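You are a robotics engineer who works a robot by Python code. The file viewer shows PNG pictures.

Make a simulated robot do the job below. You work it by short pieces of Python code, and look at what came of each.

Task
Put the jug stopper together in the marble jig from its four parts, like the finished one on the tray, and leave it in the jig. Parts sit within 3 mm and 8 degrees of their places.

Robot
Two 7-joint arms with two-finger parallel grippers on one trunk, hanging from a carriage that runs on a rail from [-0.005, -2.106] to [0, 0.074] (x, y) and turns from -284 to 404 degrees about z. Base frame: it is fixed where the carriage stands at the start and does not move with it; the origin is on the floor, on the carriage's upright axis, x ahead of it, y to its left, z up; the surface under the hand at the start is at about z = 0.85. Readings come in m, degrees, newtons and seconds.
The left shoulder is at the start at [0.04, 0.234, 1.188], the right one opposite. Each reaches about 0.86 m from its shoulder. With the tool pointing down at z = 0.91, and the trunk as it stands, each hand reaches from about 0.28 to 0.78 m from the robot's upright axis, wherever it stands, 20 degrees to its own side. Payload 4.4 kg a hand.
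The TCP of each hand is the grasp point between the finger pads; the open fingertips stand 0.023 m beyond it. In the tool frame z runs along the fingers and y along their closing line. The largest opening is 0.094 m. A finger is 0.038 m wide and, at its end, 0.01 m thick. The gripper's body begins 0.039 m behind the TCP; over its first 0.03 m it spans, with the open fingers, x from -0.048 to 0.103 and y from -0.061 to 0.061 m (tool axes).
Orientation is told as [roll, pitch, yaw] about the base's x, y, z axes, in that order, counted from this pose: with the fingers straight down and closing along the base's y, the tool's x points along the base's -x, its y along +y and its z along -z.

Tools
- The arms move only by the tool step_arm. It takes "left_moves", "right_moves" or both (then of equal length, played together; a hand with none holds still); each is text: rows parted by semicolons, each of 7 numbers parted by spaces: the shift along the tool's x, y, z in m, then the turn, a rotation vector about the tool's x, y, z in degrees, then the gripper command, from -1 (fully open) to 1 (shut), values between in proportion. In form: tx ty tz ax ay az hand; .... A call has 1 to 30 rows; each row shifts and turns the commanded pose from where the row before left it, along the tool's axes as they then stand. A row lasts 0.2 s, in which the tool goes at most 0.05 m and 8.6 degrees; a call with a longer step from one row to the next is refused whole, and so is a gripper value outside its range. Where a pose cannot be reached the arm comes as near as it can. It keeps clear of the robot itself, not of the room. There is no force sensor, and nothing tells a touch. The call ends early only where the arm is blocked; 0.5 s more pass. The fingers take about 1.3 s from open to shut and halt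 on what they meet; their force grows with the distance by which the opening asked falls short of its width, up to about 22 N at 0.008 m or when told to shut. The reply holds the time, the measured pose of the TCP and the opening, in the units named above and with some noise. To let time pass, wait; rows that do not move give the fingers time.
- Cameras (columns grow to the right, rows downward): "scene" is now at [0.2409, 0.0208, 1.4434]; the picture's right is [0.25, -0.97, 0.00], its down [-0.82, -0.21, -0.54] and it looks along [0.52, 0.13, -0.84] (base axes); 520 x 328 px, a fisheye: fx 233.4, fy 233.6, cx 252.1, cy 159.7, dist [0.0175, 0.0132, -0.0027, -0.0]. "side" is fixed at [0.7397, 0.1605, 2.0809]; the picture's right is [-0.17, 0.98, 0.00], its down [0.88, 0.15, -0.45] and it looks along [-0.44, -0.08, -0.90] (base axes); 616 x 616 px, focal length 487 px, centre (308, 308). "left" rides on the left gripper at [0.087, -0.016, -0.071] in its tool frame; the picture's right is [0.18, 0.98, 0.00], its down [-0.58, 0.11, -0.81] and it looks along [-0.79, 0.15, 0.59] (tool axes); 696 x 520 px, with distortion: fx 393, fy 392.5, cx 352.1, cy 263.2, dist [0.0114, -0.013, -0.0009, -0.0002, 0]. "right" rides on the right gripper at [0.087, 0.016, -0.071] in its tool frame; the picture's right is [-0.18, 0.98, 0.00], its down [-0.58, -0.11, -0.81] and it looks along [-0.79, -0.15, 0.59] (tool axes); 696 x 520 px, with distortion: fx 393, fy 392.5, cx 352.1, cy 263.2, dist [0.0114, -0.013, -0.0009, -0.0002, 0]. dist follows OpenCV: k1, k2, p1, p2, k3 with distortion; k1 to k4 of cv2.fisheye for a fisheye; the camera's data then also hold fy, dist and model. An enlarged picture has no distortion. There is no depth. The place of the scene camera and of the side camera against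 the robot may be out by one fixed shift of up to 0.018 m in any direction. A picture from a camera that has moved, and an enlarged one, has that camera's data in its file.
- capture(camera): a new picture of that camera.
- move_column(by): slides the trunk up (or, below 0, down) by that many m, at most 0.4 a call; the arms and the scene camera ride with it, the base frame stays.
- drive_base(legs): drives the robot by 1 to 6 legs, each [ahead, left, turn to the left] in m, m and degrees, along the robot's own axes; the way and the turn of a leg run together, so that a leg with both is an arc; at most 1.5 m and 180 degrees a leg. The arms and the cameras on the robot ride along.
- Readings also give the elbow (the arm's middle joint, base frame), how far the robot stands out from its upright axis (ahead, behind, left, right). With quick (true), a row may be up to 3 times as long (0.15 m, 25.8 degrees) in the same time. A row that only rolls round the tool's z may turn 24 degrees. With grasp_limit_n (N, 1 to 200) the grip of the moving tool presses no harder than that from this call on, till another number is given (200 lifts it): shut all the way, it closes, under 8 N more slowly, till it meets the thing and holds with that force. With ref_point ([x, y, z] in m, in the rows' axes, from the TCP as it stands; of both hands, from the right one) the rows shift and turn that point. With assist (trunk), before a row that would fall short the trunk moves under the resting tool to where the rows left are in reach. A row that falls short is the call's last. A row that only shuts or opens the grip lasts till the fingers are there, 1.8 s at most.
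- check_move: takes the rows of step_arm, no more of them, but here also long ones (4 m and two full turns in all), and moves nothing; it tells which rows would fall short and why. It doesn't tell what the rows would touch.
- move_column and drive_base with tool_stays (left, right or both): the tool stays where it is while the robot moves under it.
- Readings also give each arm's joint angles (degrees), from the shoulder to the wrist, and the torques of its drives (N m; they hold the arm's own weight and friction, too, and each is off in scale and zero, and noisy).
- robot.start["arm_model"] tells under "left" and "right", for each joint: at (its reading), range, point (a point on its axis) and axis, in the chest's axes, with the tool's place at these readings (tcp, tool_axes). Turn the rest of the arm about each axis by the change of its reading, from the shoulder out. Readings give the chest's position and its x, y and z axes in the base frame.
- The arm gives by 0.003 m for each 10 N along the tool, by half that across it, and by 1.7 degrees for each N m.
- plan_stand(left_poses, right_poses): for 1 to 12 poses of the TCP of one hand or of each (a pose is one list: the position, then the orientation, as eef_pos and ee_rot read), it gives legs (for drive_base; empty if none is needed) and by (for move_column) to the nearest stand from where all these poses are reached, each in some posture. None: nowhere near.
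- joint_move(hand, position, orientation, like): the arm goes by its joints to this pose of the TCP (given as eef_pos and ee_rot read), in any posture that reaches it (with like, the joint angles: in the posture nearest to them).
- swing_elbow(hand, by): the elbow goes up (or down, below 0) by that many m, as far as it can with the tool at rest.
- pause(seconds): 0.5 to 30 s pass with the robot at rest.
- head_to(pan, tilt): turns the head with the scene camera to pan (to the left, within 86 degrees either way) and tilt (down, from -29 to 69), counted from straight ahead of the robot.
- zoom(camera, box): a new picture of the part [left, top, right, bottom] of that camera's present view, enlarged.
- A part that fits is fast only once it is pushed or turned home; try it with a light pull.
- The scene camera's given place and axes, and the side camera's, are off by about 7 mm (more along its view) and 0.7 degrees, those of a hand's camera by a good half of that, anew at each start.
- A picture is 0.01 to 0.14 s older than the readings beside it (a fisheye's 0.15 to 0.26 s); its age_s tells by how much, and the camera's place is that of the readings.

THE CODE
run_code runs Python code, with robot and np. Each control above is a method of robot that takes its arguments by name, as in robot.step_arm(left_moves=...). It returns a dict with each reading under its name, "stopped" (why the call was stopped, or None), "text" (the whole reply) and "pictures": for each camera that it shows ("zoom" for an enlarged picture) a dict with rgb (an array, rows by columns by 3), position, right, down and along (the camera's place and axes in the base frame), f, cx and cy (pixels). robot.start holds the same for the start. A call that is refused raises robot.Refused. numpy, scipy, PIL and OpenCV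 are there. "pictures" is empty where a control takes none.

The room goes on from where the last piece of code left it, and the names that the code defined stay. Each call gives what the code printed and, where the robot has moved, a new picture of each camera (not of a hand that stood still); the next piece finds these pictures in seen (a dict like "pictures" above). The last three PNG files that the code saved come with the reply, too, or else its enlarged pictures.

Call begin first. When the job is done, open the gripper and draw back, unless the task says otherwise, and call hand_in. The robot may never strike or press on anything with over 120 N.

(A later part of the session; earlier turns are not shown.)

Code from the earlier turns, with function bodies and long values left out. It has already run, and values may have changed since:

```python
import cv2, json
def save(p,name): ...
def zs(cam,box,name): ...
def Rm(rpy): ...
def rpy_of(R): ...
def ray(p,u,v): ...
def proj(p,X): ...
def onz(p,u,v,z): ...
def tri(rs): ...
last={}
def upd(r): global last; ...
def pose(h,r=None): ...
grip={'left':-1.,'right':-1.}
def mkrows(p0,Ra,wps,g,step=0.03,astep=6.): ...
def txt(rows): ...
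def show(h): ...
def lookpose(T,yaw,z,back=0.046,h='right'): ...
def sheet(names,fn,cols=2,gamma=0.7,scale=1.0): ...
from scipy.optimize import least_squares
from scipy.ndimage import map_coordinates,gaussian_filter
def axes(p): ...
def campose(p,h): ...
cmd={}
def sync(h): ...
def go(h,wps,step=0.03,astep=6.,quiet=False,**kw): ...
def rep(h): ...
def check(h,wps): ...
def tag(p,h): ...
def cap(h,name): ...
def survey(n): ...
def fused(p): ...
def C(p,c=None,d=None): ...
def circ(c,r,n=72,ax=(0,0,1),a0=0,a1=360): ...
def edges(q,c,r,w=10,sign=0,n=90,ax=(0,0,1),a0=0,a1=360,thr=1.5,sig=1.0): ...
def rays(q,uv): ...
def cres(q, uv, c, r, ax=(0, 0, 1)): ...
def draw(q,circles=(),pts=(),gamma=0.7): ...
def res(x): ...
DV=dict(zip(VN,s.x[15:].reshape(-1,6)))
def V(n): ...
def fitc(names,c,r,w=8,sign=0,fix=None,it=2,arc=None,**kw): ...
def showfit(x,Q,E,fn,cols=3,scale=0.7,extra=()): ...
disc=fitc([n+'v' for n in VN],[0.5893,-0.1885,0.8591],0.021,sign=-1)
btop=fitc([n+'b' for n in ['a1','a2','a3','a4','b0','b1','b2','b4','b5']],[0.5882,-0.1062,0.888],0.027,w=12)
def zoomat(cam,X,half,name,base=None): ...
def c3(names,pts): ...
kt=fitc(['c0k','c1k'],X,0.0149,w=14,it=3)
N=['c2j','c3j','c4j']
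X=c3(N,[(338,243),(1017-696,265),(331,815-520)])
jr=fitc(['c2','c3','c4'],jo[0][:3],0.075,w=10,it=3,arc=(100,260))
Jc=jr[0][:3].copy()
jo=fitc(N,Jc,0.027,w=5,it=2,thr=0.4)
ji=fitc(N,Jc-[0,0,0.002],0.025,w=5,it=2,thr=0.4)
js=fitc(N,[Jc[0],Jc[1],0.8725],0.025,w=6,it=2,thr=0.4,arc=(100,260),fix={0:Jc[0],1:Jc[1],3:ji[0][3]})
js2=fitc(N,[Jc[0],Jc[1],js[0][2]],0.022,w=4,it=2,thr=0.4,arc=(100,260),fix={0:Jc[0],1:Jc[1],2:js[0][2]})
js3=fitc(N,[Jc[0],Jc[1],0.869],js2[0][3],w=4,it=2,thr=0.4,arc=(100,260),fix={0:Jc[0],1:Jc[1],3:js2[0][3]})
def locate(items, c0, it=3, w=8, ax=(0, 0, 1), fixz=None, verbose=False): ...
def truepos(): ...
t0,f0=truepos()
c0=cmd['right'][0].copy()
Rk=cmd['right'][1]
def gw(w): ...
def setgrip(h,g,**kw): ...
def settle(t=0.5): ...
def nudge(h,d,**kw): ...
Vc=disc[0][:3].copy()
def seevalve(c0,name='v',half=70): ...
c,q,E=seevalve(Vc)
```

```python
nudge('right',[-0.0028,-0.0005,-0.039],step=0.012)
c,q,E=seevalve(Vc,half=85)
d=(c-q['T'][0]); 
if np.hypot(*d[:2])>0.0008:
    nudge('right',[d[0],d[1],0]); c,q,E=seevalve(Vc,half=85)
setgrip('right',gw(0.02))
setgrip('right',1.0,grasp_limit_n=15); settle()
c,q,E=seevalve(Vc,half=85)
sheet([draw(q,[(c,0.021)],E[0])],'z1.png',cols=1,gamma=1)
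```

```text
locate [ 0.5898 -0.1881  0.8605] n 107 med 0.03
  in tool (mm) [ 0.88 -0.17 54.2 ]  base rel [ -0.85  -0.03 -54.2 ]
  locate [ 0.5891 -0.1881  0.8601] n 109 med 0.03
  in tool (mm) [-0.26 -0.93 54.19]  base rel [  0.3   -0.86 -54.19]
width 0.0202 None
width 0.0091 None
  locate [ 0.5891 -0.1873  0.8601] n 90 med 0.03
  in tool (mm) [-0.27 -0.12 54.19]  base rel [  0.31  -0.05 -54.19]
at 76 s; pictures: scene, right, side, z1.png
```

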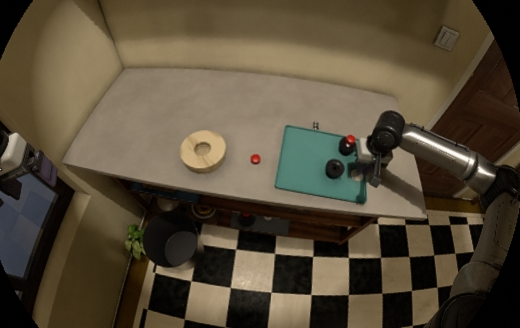

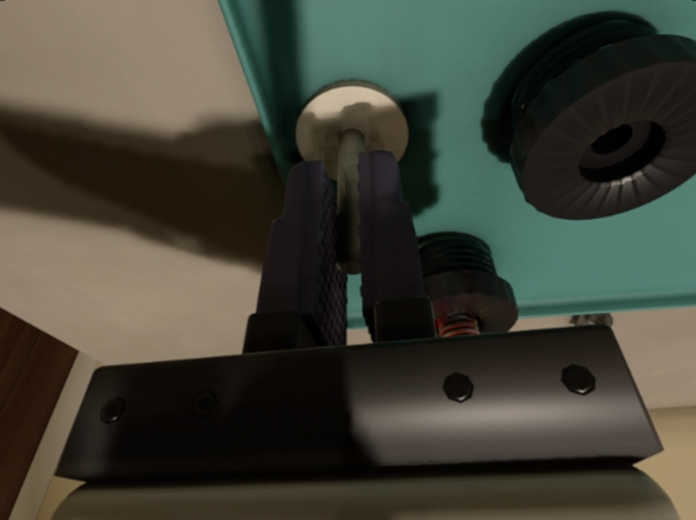

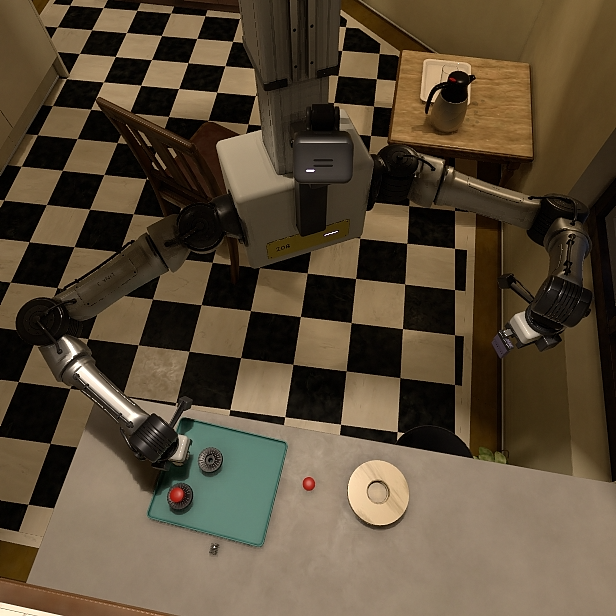

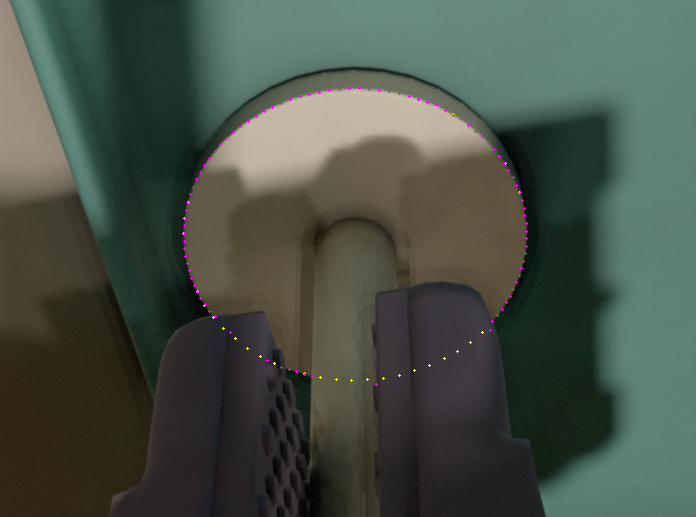

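```python
p=cmd['right'][0]
go('right',[(np.array([p[0],p[1],1.0]),Rm([0,0,0]))],step=0.02)
go('right',[(np.array([0.58,0.08,1.01]),Rm([0,0,45])),(np.array([Jc[0]-0.002,Jc[1],1.0]),Rm([0,0,90])),(np.array([Jc[0]-0.002,Jc[1],0.965]),Rm([0,0,90]))],step=0.025); settle()
def held(off):
    q=C(cap('right','tmp')); t,R=q['T']; return t+R@np.array(off)
def seejig(q,verbose=True):
    c,E=locate([(q,0,0.0702,None,0,1.5)],Jc,w=10,it=4,verbose=verbose)
    return c,E
c,q,E=seevalve(held([-0.00027,-0.00012,0.0542]),half=100)
qq=C(cap('right','tmp')); j,Ej=seejig(qq)
print('disc - jig',((c-j)*1000).round(2))
sheet([draw(q,[(c,0.021),(j,0.0272)],E[0]),draw(qq,[(j,0.0702)],Ej[0])],'z1.png',cols=2,gamma=1)
```

```text
right cmd [ 0.586  -0.1888  1.    ] [0. 0. 0.] w 0.0091 q [65.1, 80.8, -67.3, 113.6, 85.7, -89.6, 61.8] chest 1.1913
   read-cmd [ 0.3  1.1 -2.2] [ 0.1 -0.1 -0.2]  cam-cmd [ 0.6  0.7 -1.6] [ 0.26 -0.01 -0.41]
right cmd [0.5899 0.293  0.965 ] [ 0.  0. 90.] w 0.0091 q [79.7, 6.5, -79.4, 53.3, 76.1, -91.4, -14.7] chest 1.1883
   read-cmd [1.4 1.5 0.8] [-0.1 -0.1 -0.2]  cam-cmd [0.4 0.6 0.8] [-0.23 -0.13 -0.14]
  locate [0.5909 0.294  0.9083] n 73 med 0.04
  in tool (mm) [-0.06 -0.09 57.53]  base rel [  0.2   -0.1  -57.53]
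  locate [0.5914 0.2937 0.8883] n 61 med 0.08
disc - jig [-0.52  0.34 20.04]
at 83 s; pictures: scene, right, side, z1.png
```

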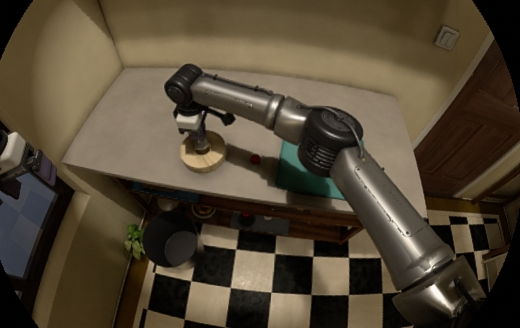

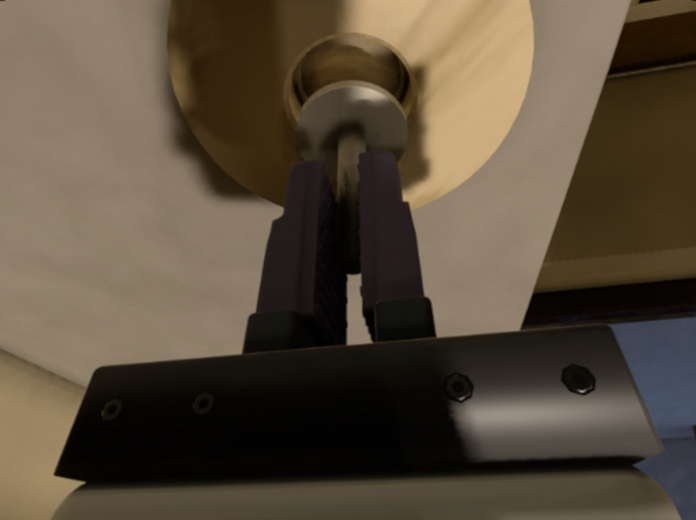

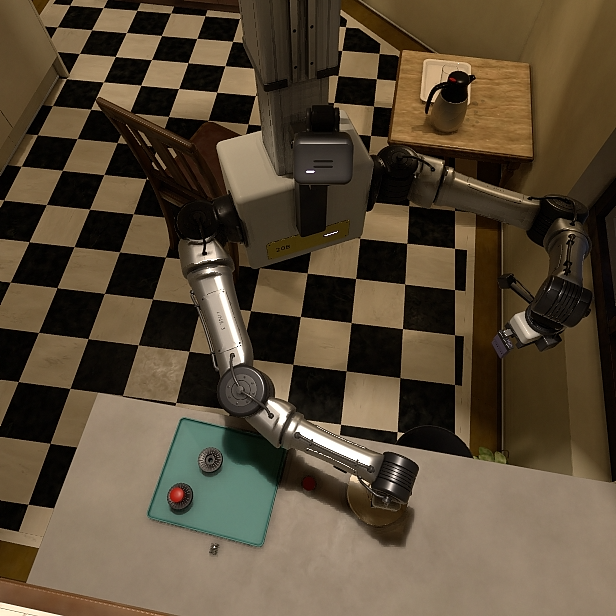

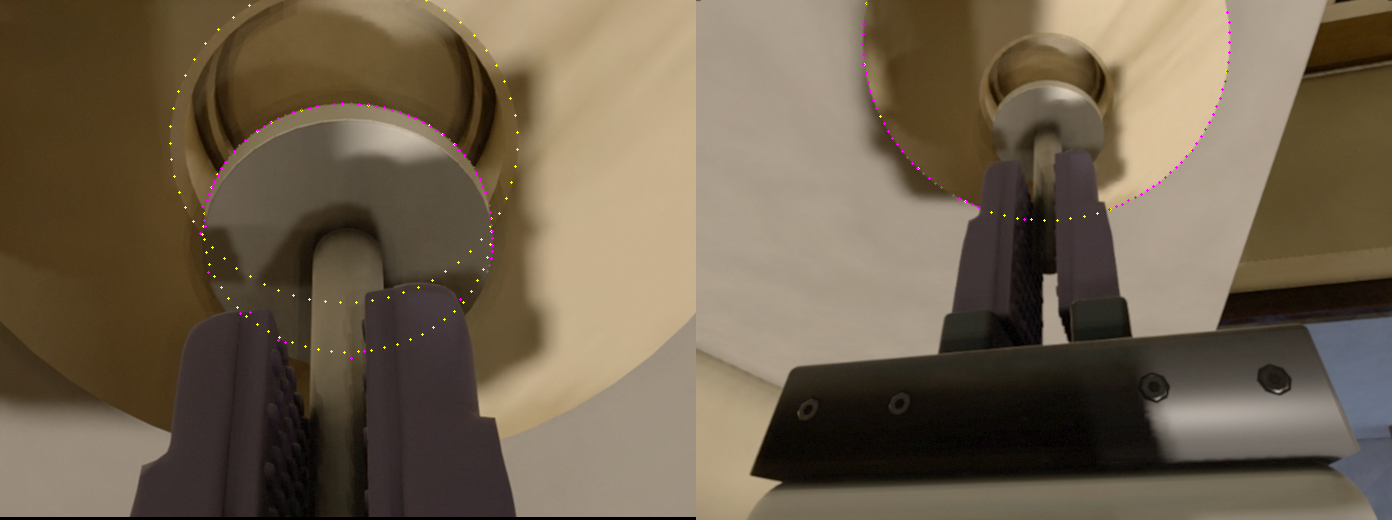

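```python
off=np.array([-0.00015,-0.0001,0.0576])
def state(off):
    q=C(cap('right','tmp')); t,R=q['T']; j,E=seejig(q,False)
    d=t+R@off-j; print('part - jig top centre (mm)',(d*1000).round(2),'n',len(E[0]),'tcp',t); return d
nudge('right',[0.0005,-0.0003,-0.016],step=0.008); d=state(off)
nudge('right',[-d[0]*0.7,-d[1]*0.7,-0.014],step=0.007); d=state(off)
q=C(zoomat('right',held(off),100,'v')); sheet([q['rgb']],'z1.png',cols=1)
```

```text
part - jig top centre (mm) [ 0.28 -0.4   3.31] n 62 tcp [0.5912 0.2929 0.949 ]
part - jig top centre (mm) [  0.02  -0.46 -10.8 ] n 69 tcp [0.5917 0.2935 0.9351]
at 86 s; pictures: scene, right, side, z1.png
```

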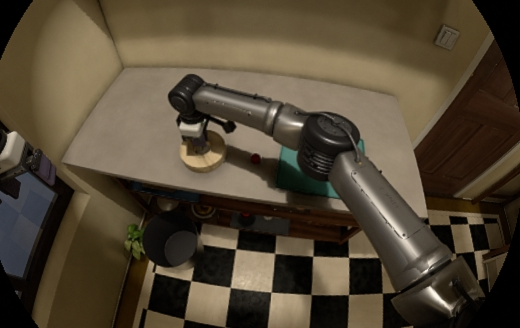

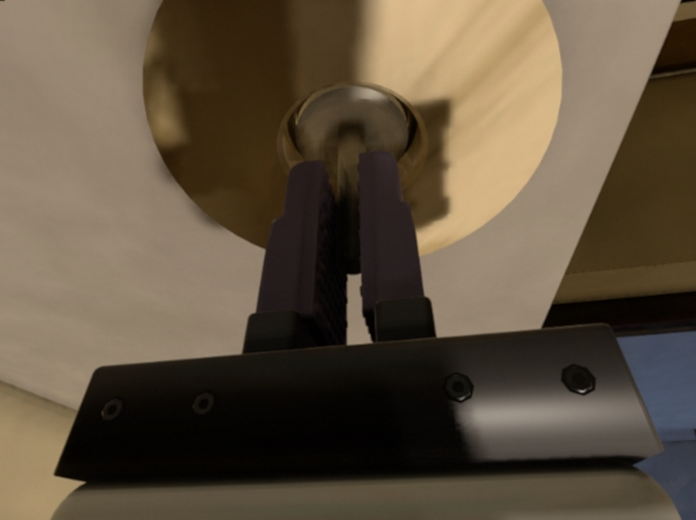

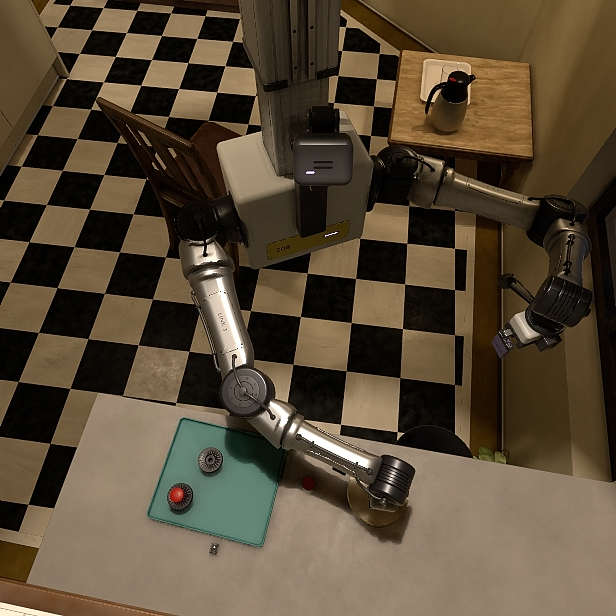

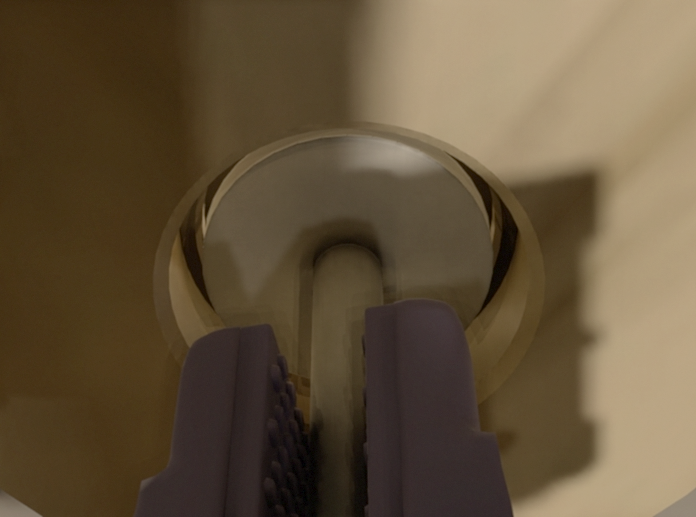

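```python
nudge('right',[0,0.0004,-0.004],step=0.004); d=state(off)
for i in range(3):
    nudge('right',[0,0,-0.002],step=0.004); d=state(off); print(last['right_joint torques'])
q=C(zoomat('right',held(off),100,'v')); sheet([q['rgb']],'z1.png',cols=1)
c,E=locate([(q,0,0.021,None,0,1.0)],held([-0.00015,-0.0001,0.0542]),w=6,it=3,verbose=True); t,R=q['T']; print(R.T@(c-t)*1000)
```

```text
part - jig top centre (mm) [  0.16  -0.45 -14.23] n 70 tcp [0.5919 0.2934 0.9314]
part - jig top centre (mm) [  0.1    0.43 -15.55] n 73 tcp [0.5909 0.295  0.9301]
[18.29, 0.79, 4.69, 5.23, -0.09, 0.36, -0.15]
part - jig top centre (mm) [  0.37   0.12 -17.7 ] n 74 tcp [0.5916 0.2938 0.9277]
[18.08, -0.33, 4.76, 4.84, -0.14, 0.41, -0.22]
part - jig top centre (mm) [  0.48   0.18 -17.75] n 72 tcp [0.5917 0.294  0.9276]
[16.42, -0.04, 4.14, 4.74, -0.27, 0.9, -0.28]
  locate [0.5918 0.2943 0.8732] n 52 med 0.04
[-0.5441 -0.0502 54.4039]
at 90 s; pictures: scene, right, side, z1.png
```

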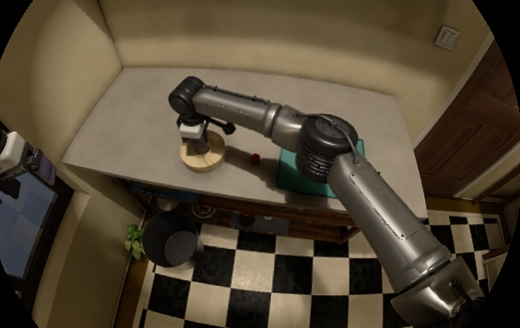

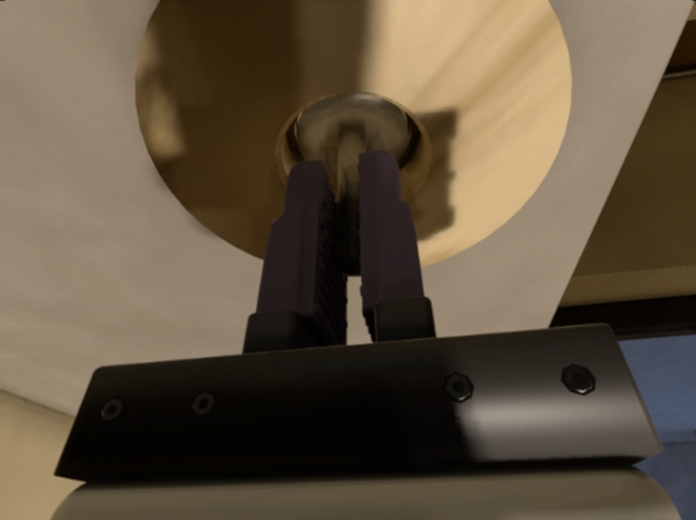

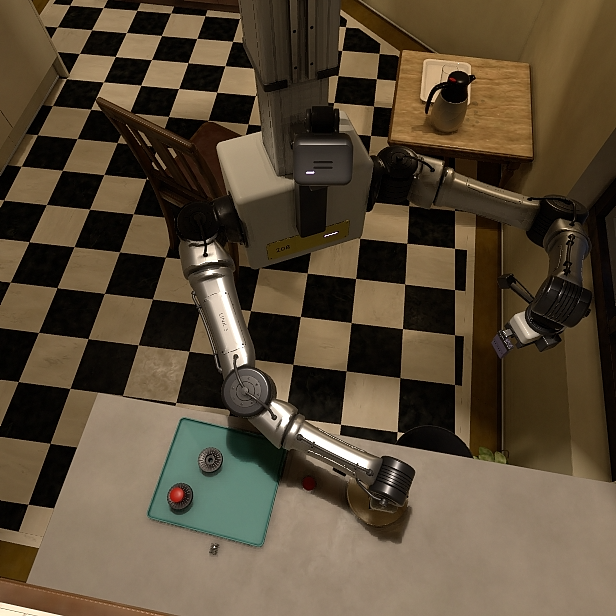

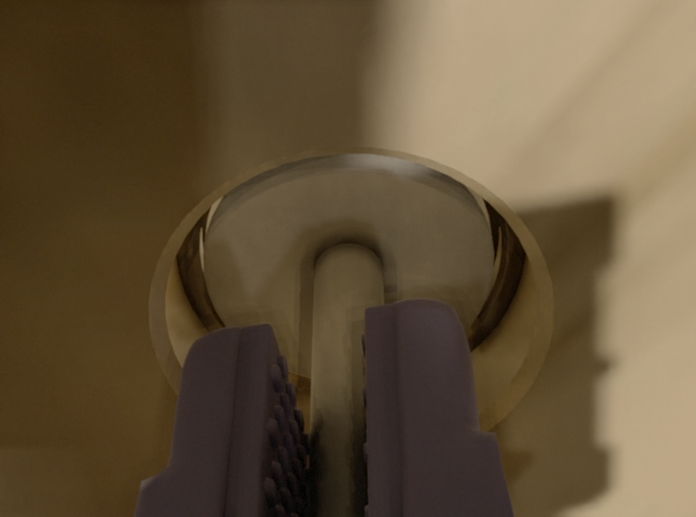

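```python
nudge('right',[0,0,0.001])
setgrip('right',gw(0.03)); setgrip('right',gw(0.08))
nudge('right',[0,0,0.06],step=0.015)
for n,y in [('d0',90),('d1',160),('d2',20)]:
    go('right',[lookpose(Jc,y,0.99,back=0.015)],quiet=True); settle()
    b=cap('right',n); zoomat('right',[Jc[0],Jc[1],0.905],100,n+'j',b)
sheet(['d0j','d1j','d2j'],'z1.png')
```

```text
width 0.0302 None
width 0.0796 None
at 106 s; pictures: scene, right, side, z1.png
```

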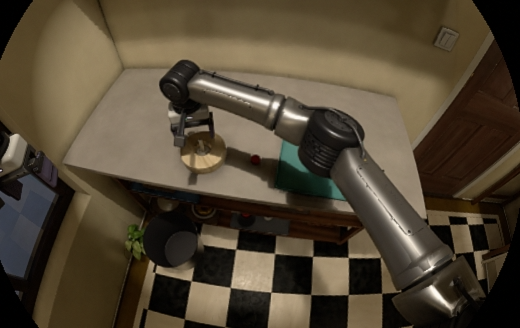

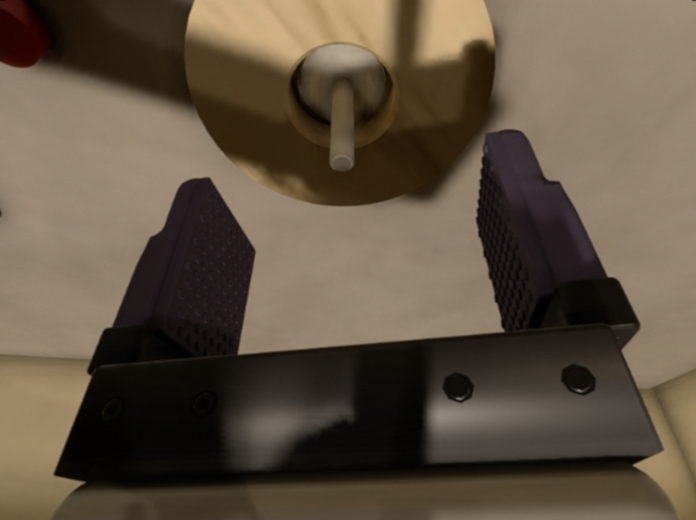

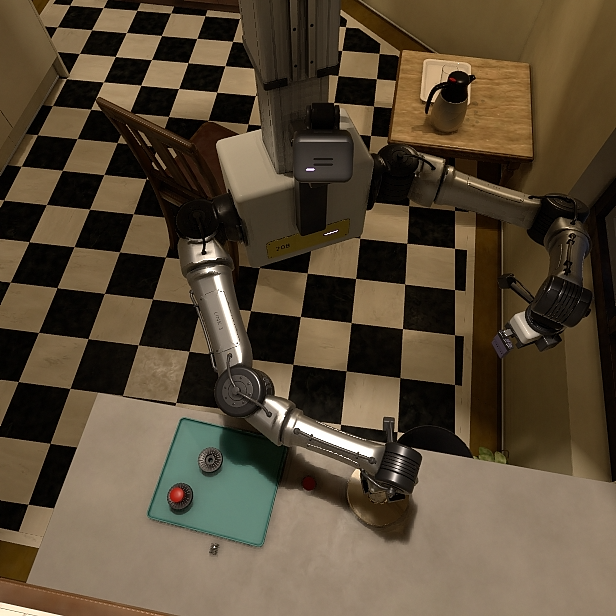

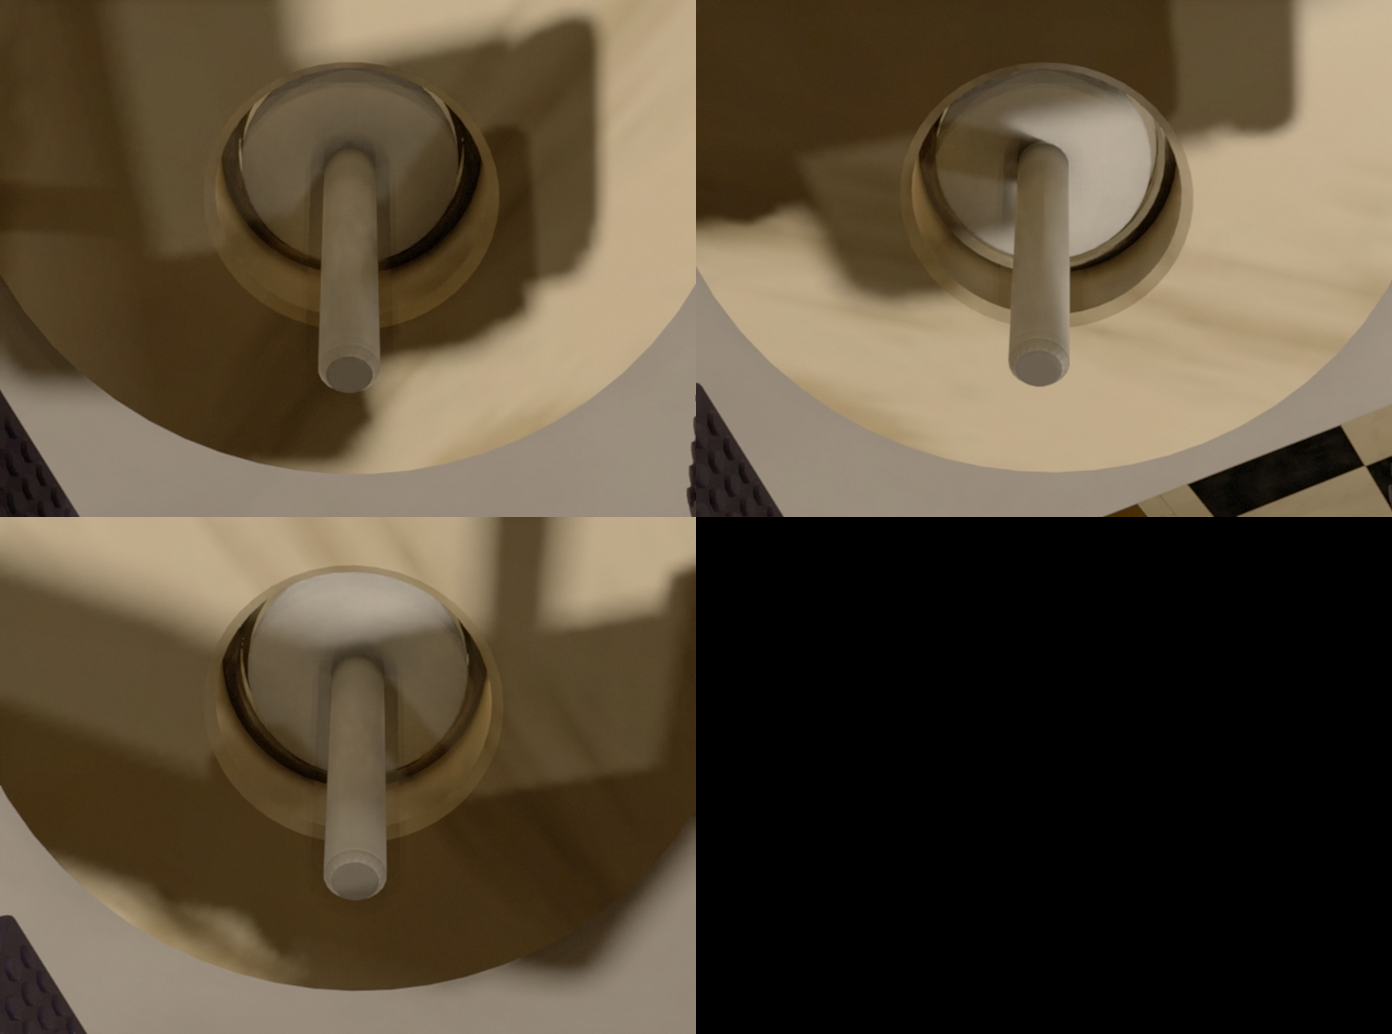

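```python
def jigref(n,zn=None):
    q=C(n); j,E=seejig(q,False); d=np.r_[Jc-j,0,0,0]; DV[n]=d; print(n,'shift',(d[:3]*1000).round(2),len(E[0])); return d
for n in ['d0','d1','d2']: jigref(n)
N=['d0j','d1j','d2j']
X=c3(N,[(349,374),(1039-696,368),(355,880-517)])
st=fitc(N,X,0.0037,w=4,it=2,thr=0.7)
dd=fitc(N,[Jc[0],Jc[1],0.875],0.021,w=7,it=2,thr=0.7,arc=(50,310),fix={3:0.021})
print('stem top - jig',(st[0][:3]-Jc)*1000,'disc - jig',(dd[0][:3]-Jc)*1000)
showfit(*dd,'z1.png',cols=2,scale=1,extra=[(st[0][:3],st[0][3])])
```

```text
d0 shift [ 0.36 -1.28  0.39] 83
d1 shift [ 1.82 -0.88  1.57] 82
d2 shift [ 0.7  -0.59  0.54] 72
[0.5923 0.2937 0.9332] [0.0001 0.0002 0.0003]
circle [0.5925 0.2935 0.9334] r 0.0038 n 251 med 0.09
circle [0.5924 0.2936 0.8744] r 0.0210 n 221 med 0.12
stem top - jig [ 0.532   0.5362 44.5193] disc - jig [  0.4442   0.6284 -14.5403]
at 106 s; pictures: z1.png
```

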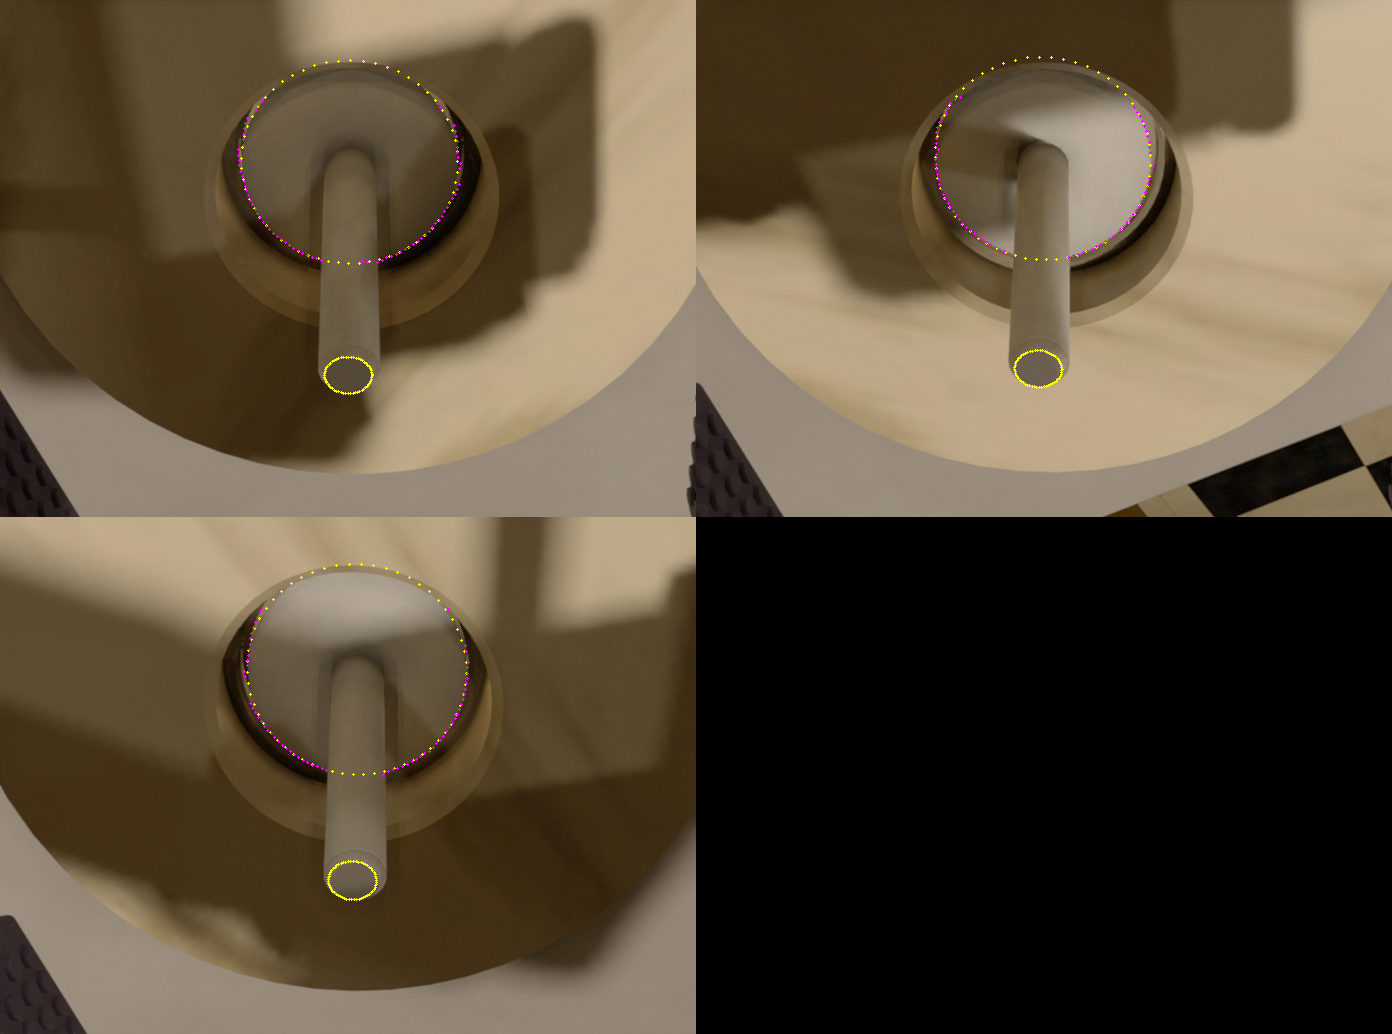

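```python
Stem=st[0][:3].copy()
Bc=btop[0][:3].copy()
grip['right']=gw(0.078)
go('right',[(np.array([0.57,0.25,1.02]),Rm([0,0,20])),(np.array([0.58,-0.10,1.0]),Rm([0,0,0])),(np.array([Bc[0]-0.002,Bc[1],0.935]),Rm([0,0,0]))]); settle()
def seebody(c0,name='v',half=130,w=25,arc=None):
    q=C(zoomat('right',c0,half,name))
    c,E=locate([(q,0,0.028,arc,0,0.7),(q,-0.001,0.0113,(110,250),0,0.7)],c0,w=w,it=5,verbose=True)
    t,R=q['T']; print('  in tool (mm)',(R.T@(c-t)*1000).round(2),' base rel',((c-t)*1000).round(2))
    return c,q,E
c,q,E=seebody(Bc,w=14)
sheet([draw(q,[(c,0.028),(c-[0,0,.001],0.0113),(c-[0,0,0.0078],0.0056)],np.vstack(E),gamma=0.5)],'z1.png',cols=1,gamma=1)
```

```text
right cmd [ 0.5861 -0.1063  0.935 ] [0. 0. 0.] w 0.0775 q [58.1, 67.2, -66.8, 109.5, 76.6, -87.7, 69.6] chest 1.1951
   read-cmd [ 3.7  1.  -1.4] [ 0.1 -0.1  0. ]  cam-cmd [ 2.6 -0.1 -2.5] [ 0.06 -0.03 -0.08]
  locate [ 0.5882 -0.1061  0.8909] n 220 med 0.06
  in tool (mm) [ 1.   -0.34 42.26]  base rel [ -0.94  -0.32 -42.26]
at 110 s; pictures: scene, right, side, z1.png
```

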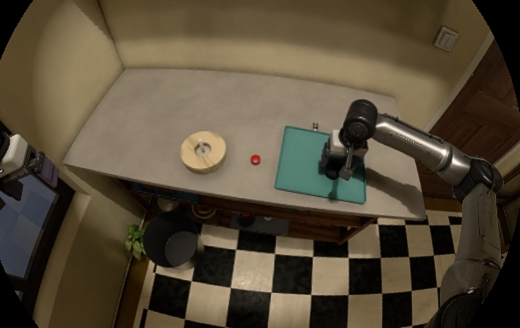

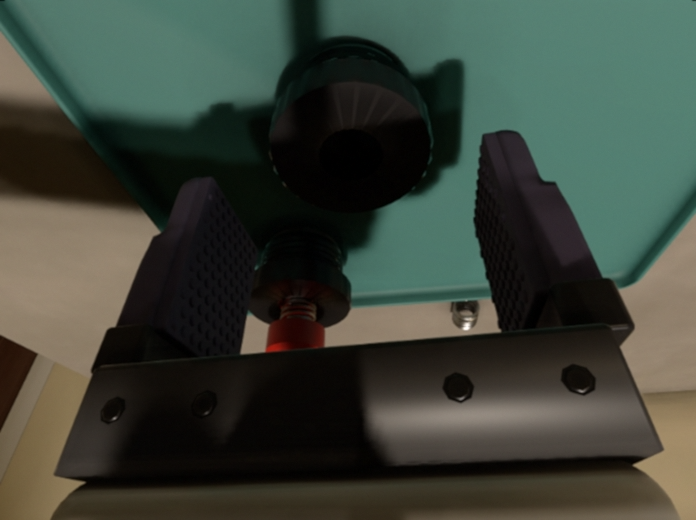

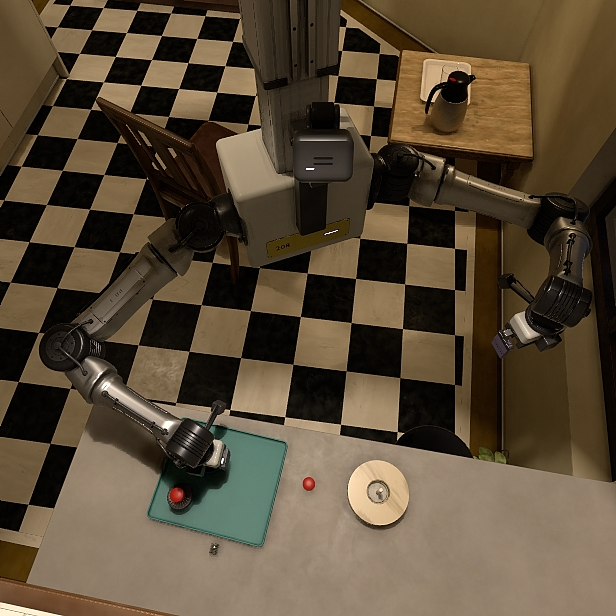

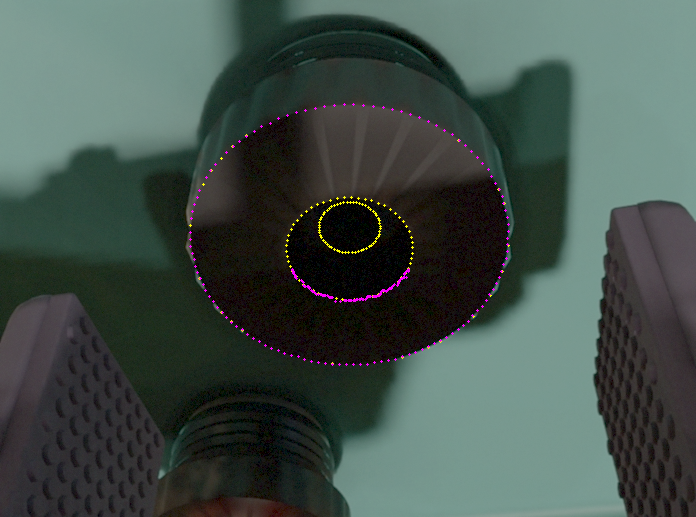

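```python
nudge('right',[-0.0009,-0.0003,-0.034],step=0.012)
c,q,E=seebody(Bc,half=140,w=14)
d=(c-q['T'][0])
if np.hypot(*d[:2])>0.001:
    nudge('right',[d[0],d[1],0]); c,q,E=seebody(Bc,half=140,w=14)
setgrip('right',gw(0.064))
setgrip('right',1.0,grasp_limit_n=20); settle()
c,q,E=seebody(Bc,half=140,w=14)
t,R=q['T']; offb=R.T@(c-t)
nudge('right',[0,0,0.08],step=0.016)
c,q,E=seebody(held(offb),half=140,w=10)
sheet([draw(q,[(c,0.028),(c-[0,0,.001],0.0113),(c-[0,0,0.0078],0.0056)],np.vstack(E),gamma=0.5)],'z1.png',cols=1,gamma=1)
```

```text
locate [ 0.5882 -0.1049  0.8913] n 205 med 0.09
  in tool (mm) [-2.72  0.66  8.19]  base rel [ 2.73  0.66 -8.18]
  locate [ 0.5882 -0.1056  0.8903] n 200 med 0.08
  in tool (mm) [0.38 0.17 8.26]  base rel [-0.37  0.18 -8.26]
width 0.0637 None
width 0.0571 None
  locate [ 0.5882 -0.106   0.8903] n 213 med 0.09
  in tool (mm) [ 0.25 -0.24  8.26]  base rel [-0.24 -0.24 -8.26]
  locate [ 0.5878 -0.1052  0.9714] n 186 med 0.06
  in tool (mm) [ 0.24 -0.22  8.33]  base rel [-0.22 -0.22 -8.34]
at 119 s; pictures: scene, right, side, z1.png
```

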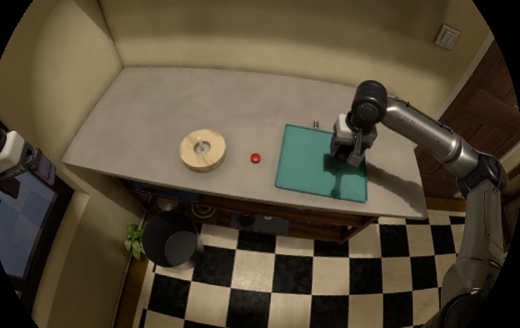

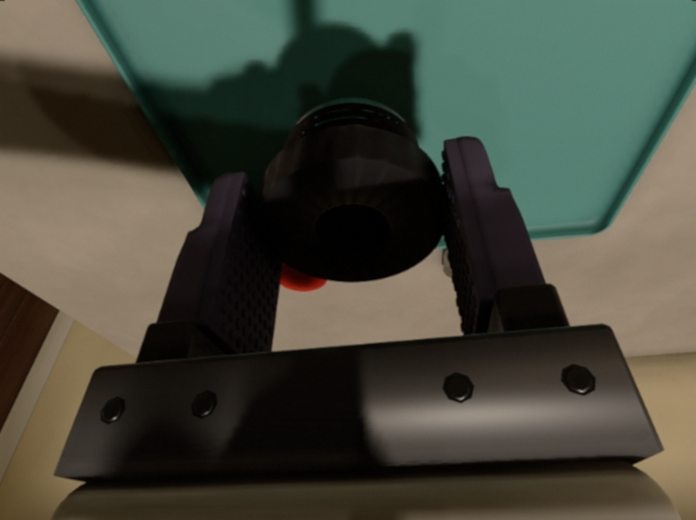

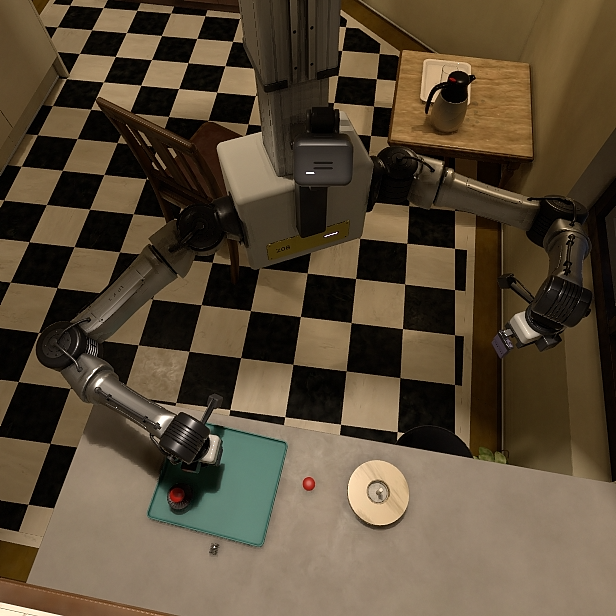

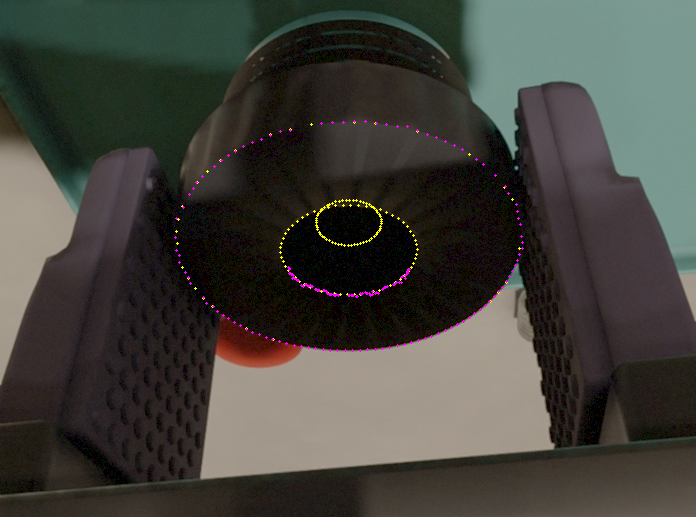

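```python
offb=np.array([0.00024,-0.00022,0.0083])
sync('left')
LW=[(np.array([0.38,0.38,1.08]),Rm([0,-20,10])),(np.array([0.42,0.28,0.95]),Rm([0,-33,0]))]
print(check('left',LW))
go('left',LW); settle(); show('left'); rep('right')
```

```text
every row is in reach
left cmd [0.42 0.28 0.95] [  0. -33.   0.] w 0.0943 q [71.4, 30.5, -85.3, 115.5, 46.0, -73.8, 57.8] chest 1.1875
   read-cmd [-0.1 -4.6  0.9] [ 0.08 -0.   -0.05]  cam-cmd [ 1.7 -2.7  0.1] [0.09 0.09 0.02]
left [0.4196, 0.2755, 0.9507] [0.1, -33.0, -0.1] w 0.0943 q [71.4, 30.5, -85.3, 115.6, 46.0, -73.8, 57.8] elb [0.1177, 0.5266, 1.0794] chest 1.1875 stopped None
right cmd [ 0.588  -0.1059  0.981 ] [0. 0. 0.] w 0.0571 q [62.8, 68.0, -63.7, 111.5, 81.0, -94.3, 70.4] chest 1.1875
   read-cmd [ 0.1  1.5 -1.4] [ 0.  -0.1  0. ]  cam-cmd [-0.2  0.4 -1.4] [-0.01 -0.05 -0.02]
at 122 s; pictures: scene, left, side
```

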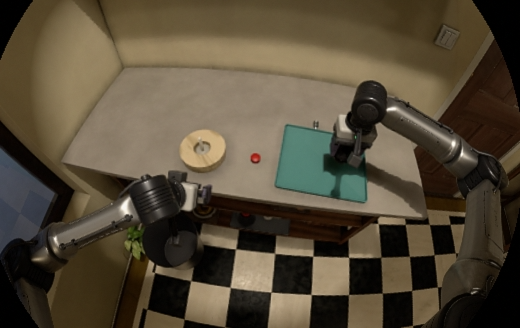

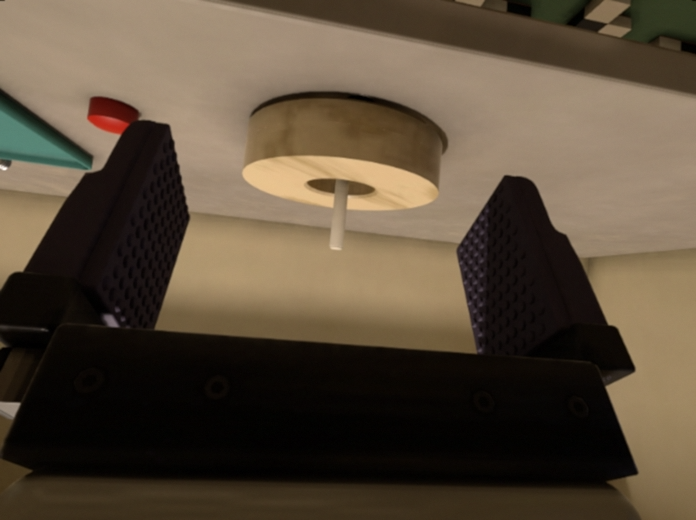

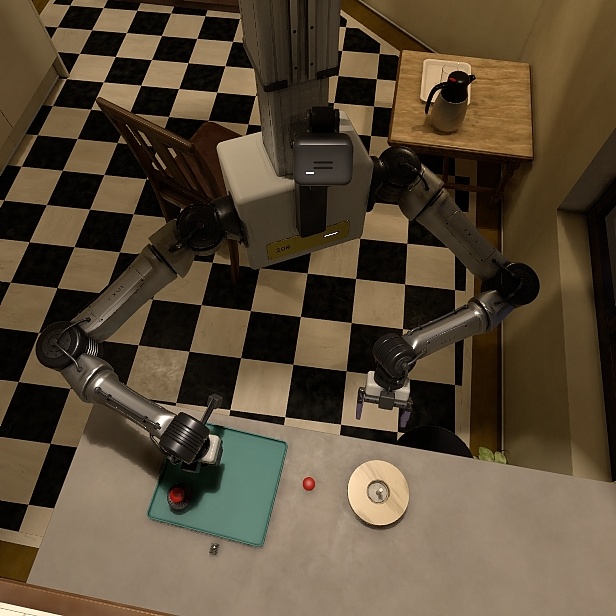

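```python
go('right',[(np.array([0.588,-0.09,1.02]),Rm([0,0,0])),(np.array([0.59,0.1,1.025]),Rm([0,0,70])),(np.array([Stem[0]-0.001,Stem[1]-0.001,1.02]),Rm([0,0,90])),(np.array([Stem[0]-0.001,Stem[1]-0.001,0.989]),Rm([0,0,90]))],step=0.025); settle()
def lview(X,half=50,name='L'):
    q=C(zoomat('left',X,half,name)); return q
def up(im): return np.ascontiguousarray(im[::-1,::-1])
c,q,E=seebody(held(offb),half=140,w=8)
t,R=q['T']; offb=R.T@(c-t)
offbb=offb+[0,0,0.0353]
d=state(offbb); print('bore mouth - stem tip',((d-(Stem-Jc))*1000).round(2))
L=lview(Stem+[0,0,0.01],60)
qq=C('tmp'); j,Ej=seejig(qq)
sheet([up(L['rgb']),draw(qq,[(j,0.0702),(j+Stem-Jc,0.0038)],Ej[0])],'z1.png',gamma=0.8)
```

```text
right cmd [0.5915 0.2925 0.989 ] [ 0.  0. 90.] w 0.0571 q [79.3, 6.9, -74.1, 54.8, 72.7, -95.4, -14.6] chest 1.1925
   read-cmd [ 2.  -1.7 -0.1] [-0.  -0.1 -0.3]  cam-cmd [ 1.9 -1.   0.4] [ 0.12 -0.18 -0.47]
  locate [0.5937 0.2911 0.9809] n 202 med 0.09
  in tool (mm) [ 0.04 -0.27  8.42]  base rel [ 0.28 -0.03 -8.42]
part - jig top centre (mm) [ 1.26 -3.02 57.42] n 44 tcp [0.5934 0.2911 0.9893]
bore mouth - stem tip [ 0.73 -3.56 12.9 ]
  locate [0.5925 0.2941 0.8882] n 44 med 0.09
at 128 s; pictures: scene, right, side, z1.png
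```

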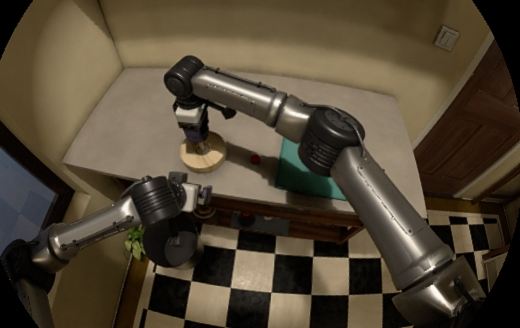

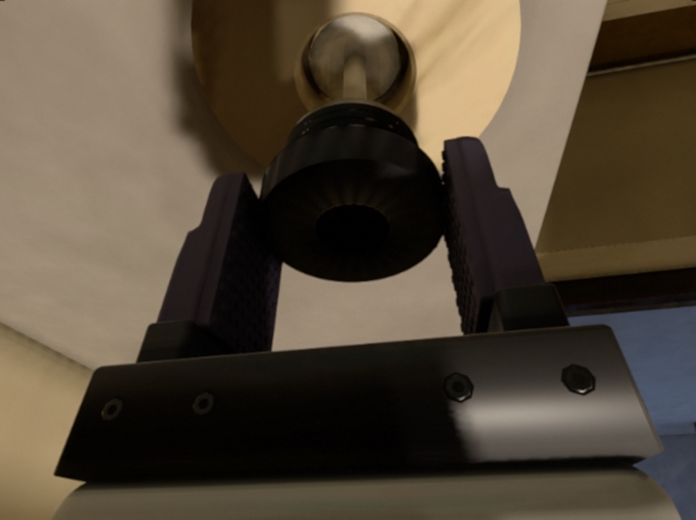

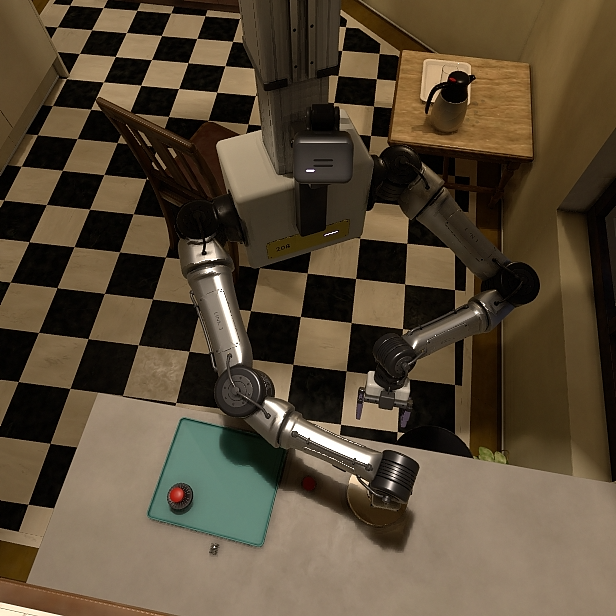

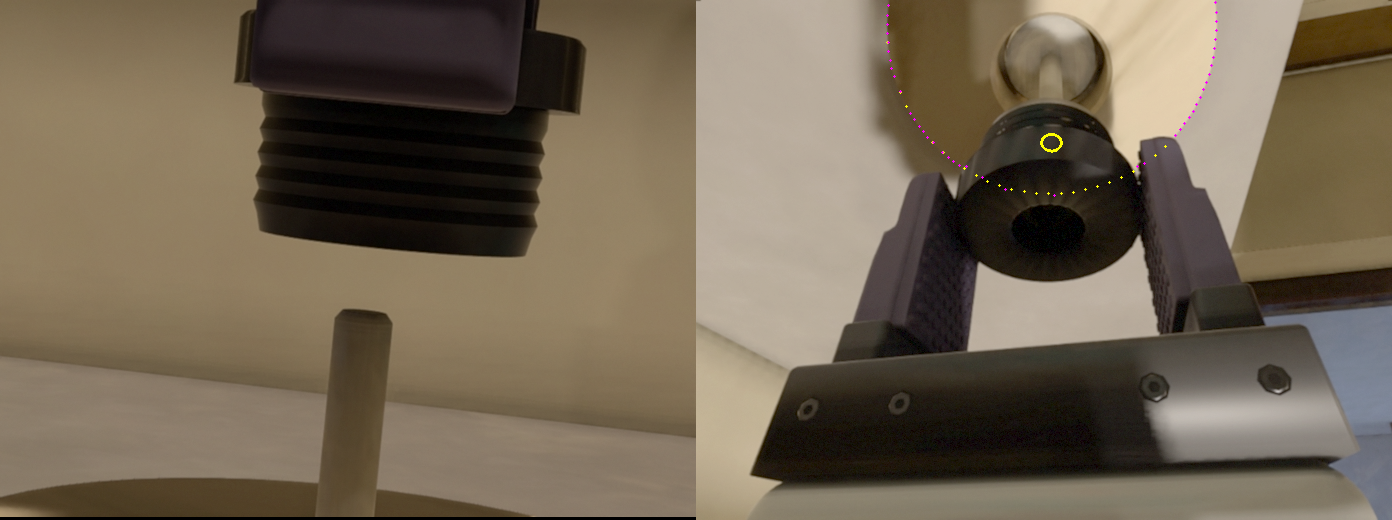

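```python
def rect(q,X,hw=0.035,hh=0.026,ppm=10):
    X=np.array(X,float); v=X-q['position']; v[2]=0; v/=np.linalg.norm(v); r=np.cross(v,[0,0,1.])
    a=(np.arange(int(2*hw*1000*ppm))/ppm/1000-hw); b=hh-np.arange(int(2*hh*1000*ppm))/ppm/1000
    A,B=np.meshgrid(a,b); P=X+A[...,None]*r+B[...,None]*np.array([0,0,1.])
    uv=proj(q,P.reshape(-1,3)).reshape(*A.shape,2).astype(np.float32)
    return cv2.remap(q['rgb'],uv[...,0],uv[...,1],cv2.INTER_CUBIC),r,a,b
def sil(im,a,b,z0,z1,xl,xr,w=0.004):
    # the two side edges near xl and xr, over rows z0..z1
    g=gaussian_filter(255*(im/255.)**0.7,(1,1.5,0)); m=np.linalg.norm(np.gradient(g,axis=1),axis=2)
    rows=np.where((b>=z0)&(b<=z1))[0]; out=[]
    for x in(xl,xr):
        cols=np.where(np.abs(a-x)<w)[0]; out.append(a[cols[m[np.ix_(rows,cols)].argmax(1)]])
    return np.median((out[0]+out[1])/2),np.median(out[1]-out[0])
def grid(im,a,b,step=0.01,gamma=0.7,x0=0):
    im=np.ascontiguousarray((255*(im/255.)**gamma).astype(np.uint8))
    for z in np.arange(-0.05,0.051,step):
        if b.min()<z<b.max():
            i=int(np.abs(b-z).argmin()); cv2.line(im,(0,i),(14,i),(0,255,255),1); cv2.putText(im,'%d'%round(z*1000),(16,i+4),0,0.4,(0,255,255))
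    j=int(np.abs(a-x0).argmin()); im[::6,j]=(0,255,255)
    return im
def lalign(zp,rp,name='L'):
    L=lview(Stem+[0,0,0.003],56,name); im,r,a,b=rect(L,Stem)
    s0,ws=sil(im,a,b,-0.022,-0.014,-0.005+ls[0],0.005+ls[0]); ls[0]=s0
    p0,wp=sil(im,a,b,zp[0],zp[1],s0-rp,s0+rp,w=0.005)
    print('left view: stem %.2f w %.1f, part %.2f w %.1f, part-stem along %s: %.2f mm'%(s0*1e3,ws*1e3,p0*1e3,wp*1e3,r.round(2),(p0-s0)*1e3))
    return grid(im,a,b,x0=s0),(p0-s0),r
ls=[0.0]
L=lview(Stem,56); im,r,a,b=rect(L,Stem); print(sil(im,a,b,-0.022,-0.014,-0.008,0.008,w=0.0079)); ls[0]=sil(im,a,b,-0.022,-0.014,-0.008,0.008,w=0.0079)[0]
nudge('right',[-0.0007,0.0037,-0.006],step=0.006)
d=state(offbb); print('bore mouth - stem tip',((d-(Stem-Jc))*1000).round(2))
g,e,r=lalign((0.012,0.02),0.0238); sheet([g],'z1.png',cols=1,gamma=1)
```

```text
(np.float64(0.003949999999999999), np.float64(0.009899999999999999))
part - jig top centre (mm) [ 0.96  2.37 50.65] n 36 tcp [0.5925 0.2968 0.9827]
bore mouth - stem tip [0.43 1.84 6.13]
left view: stem 3.95 w 9.9, part 1.95 w 47.2, part-stem along [ 0.12 -0.99  0.  ]: -2.00 mm
at 129 s; pictures: scene, right, side, z1.png
```

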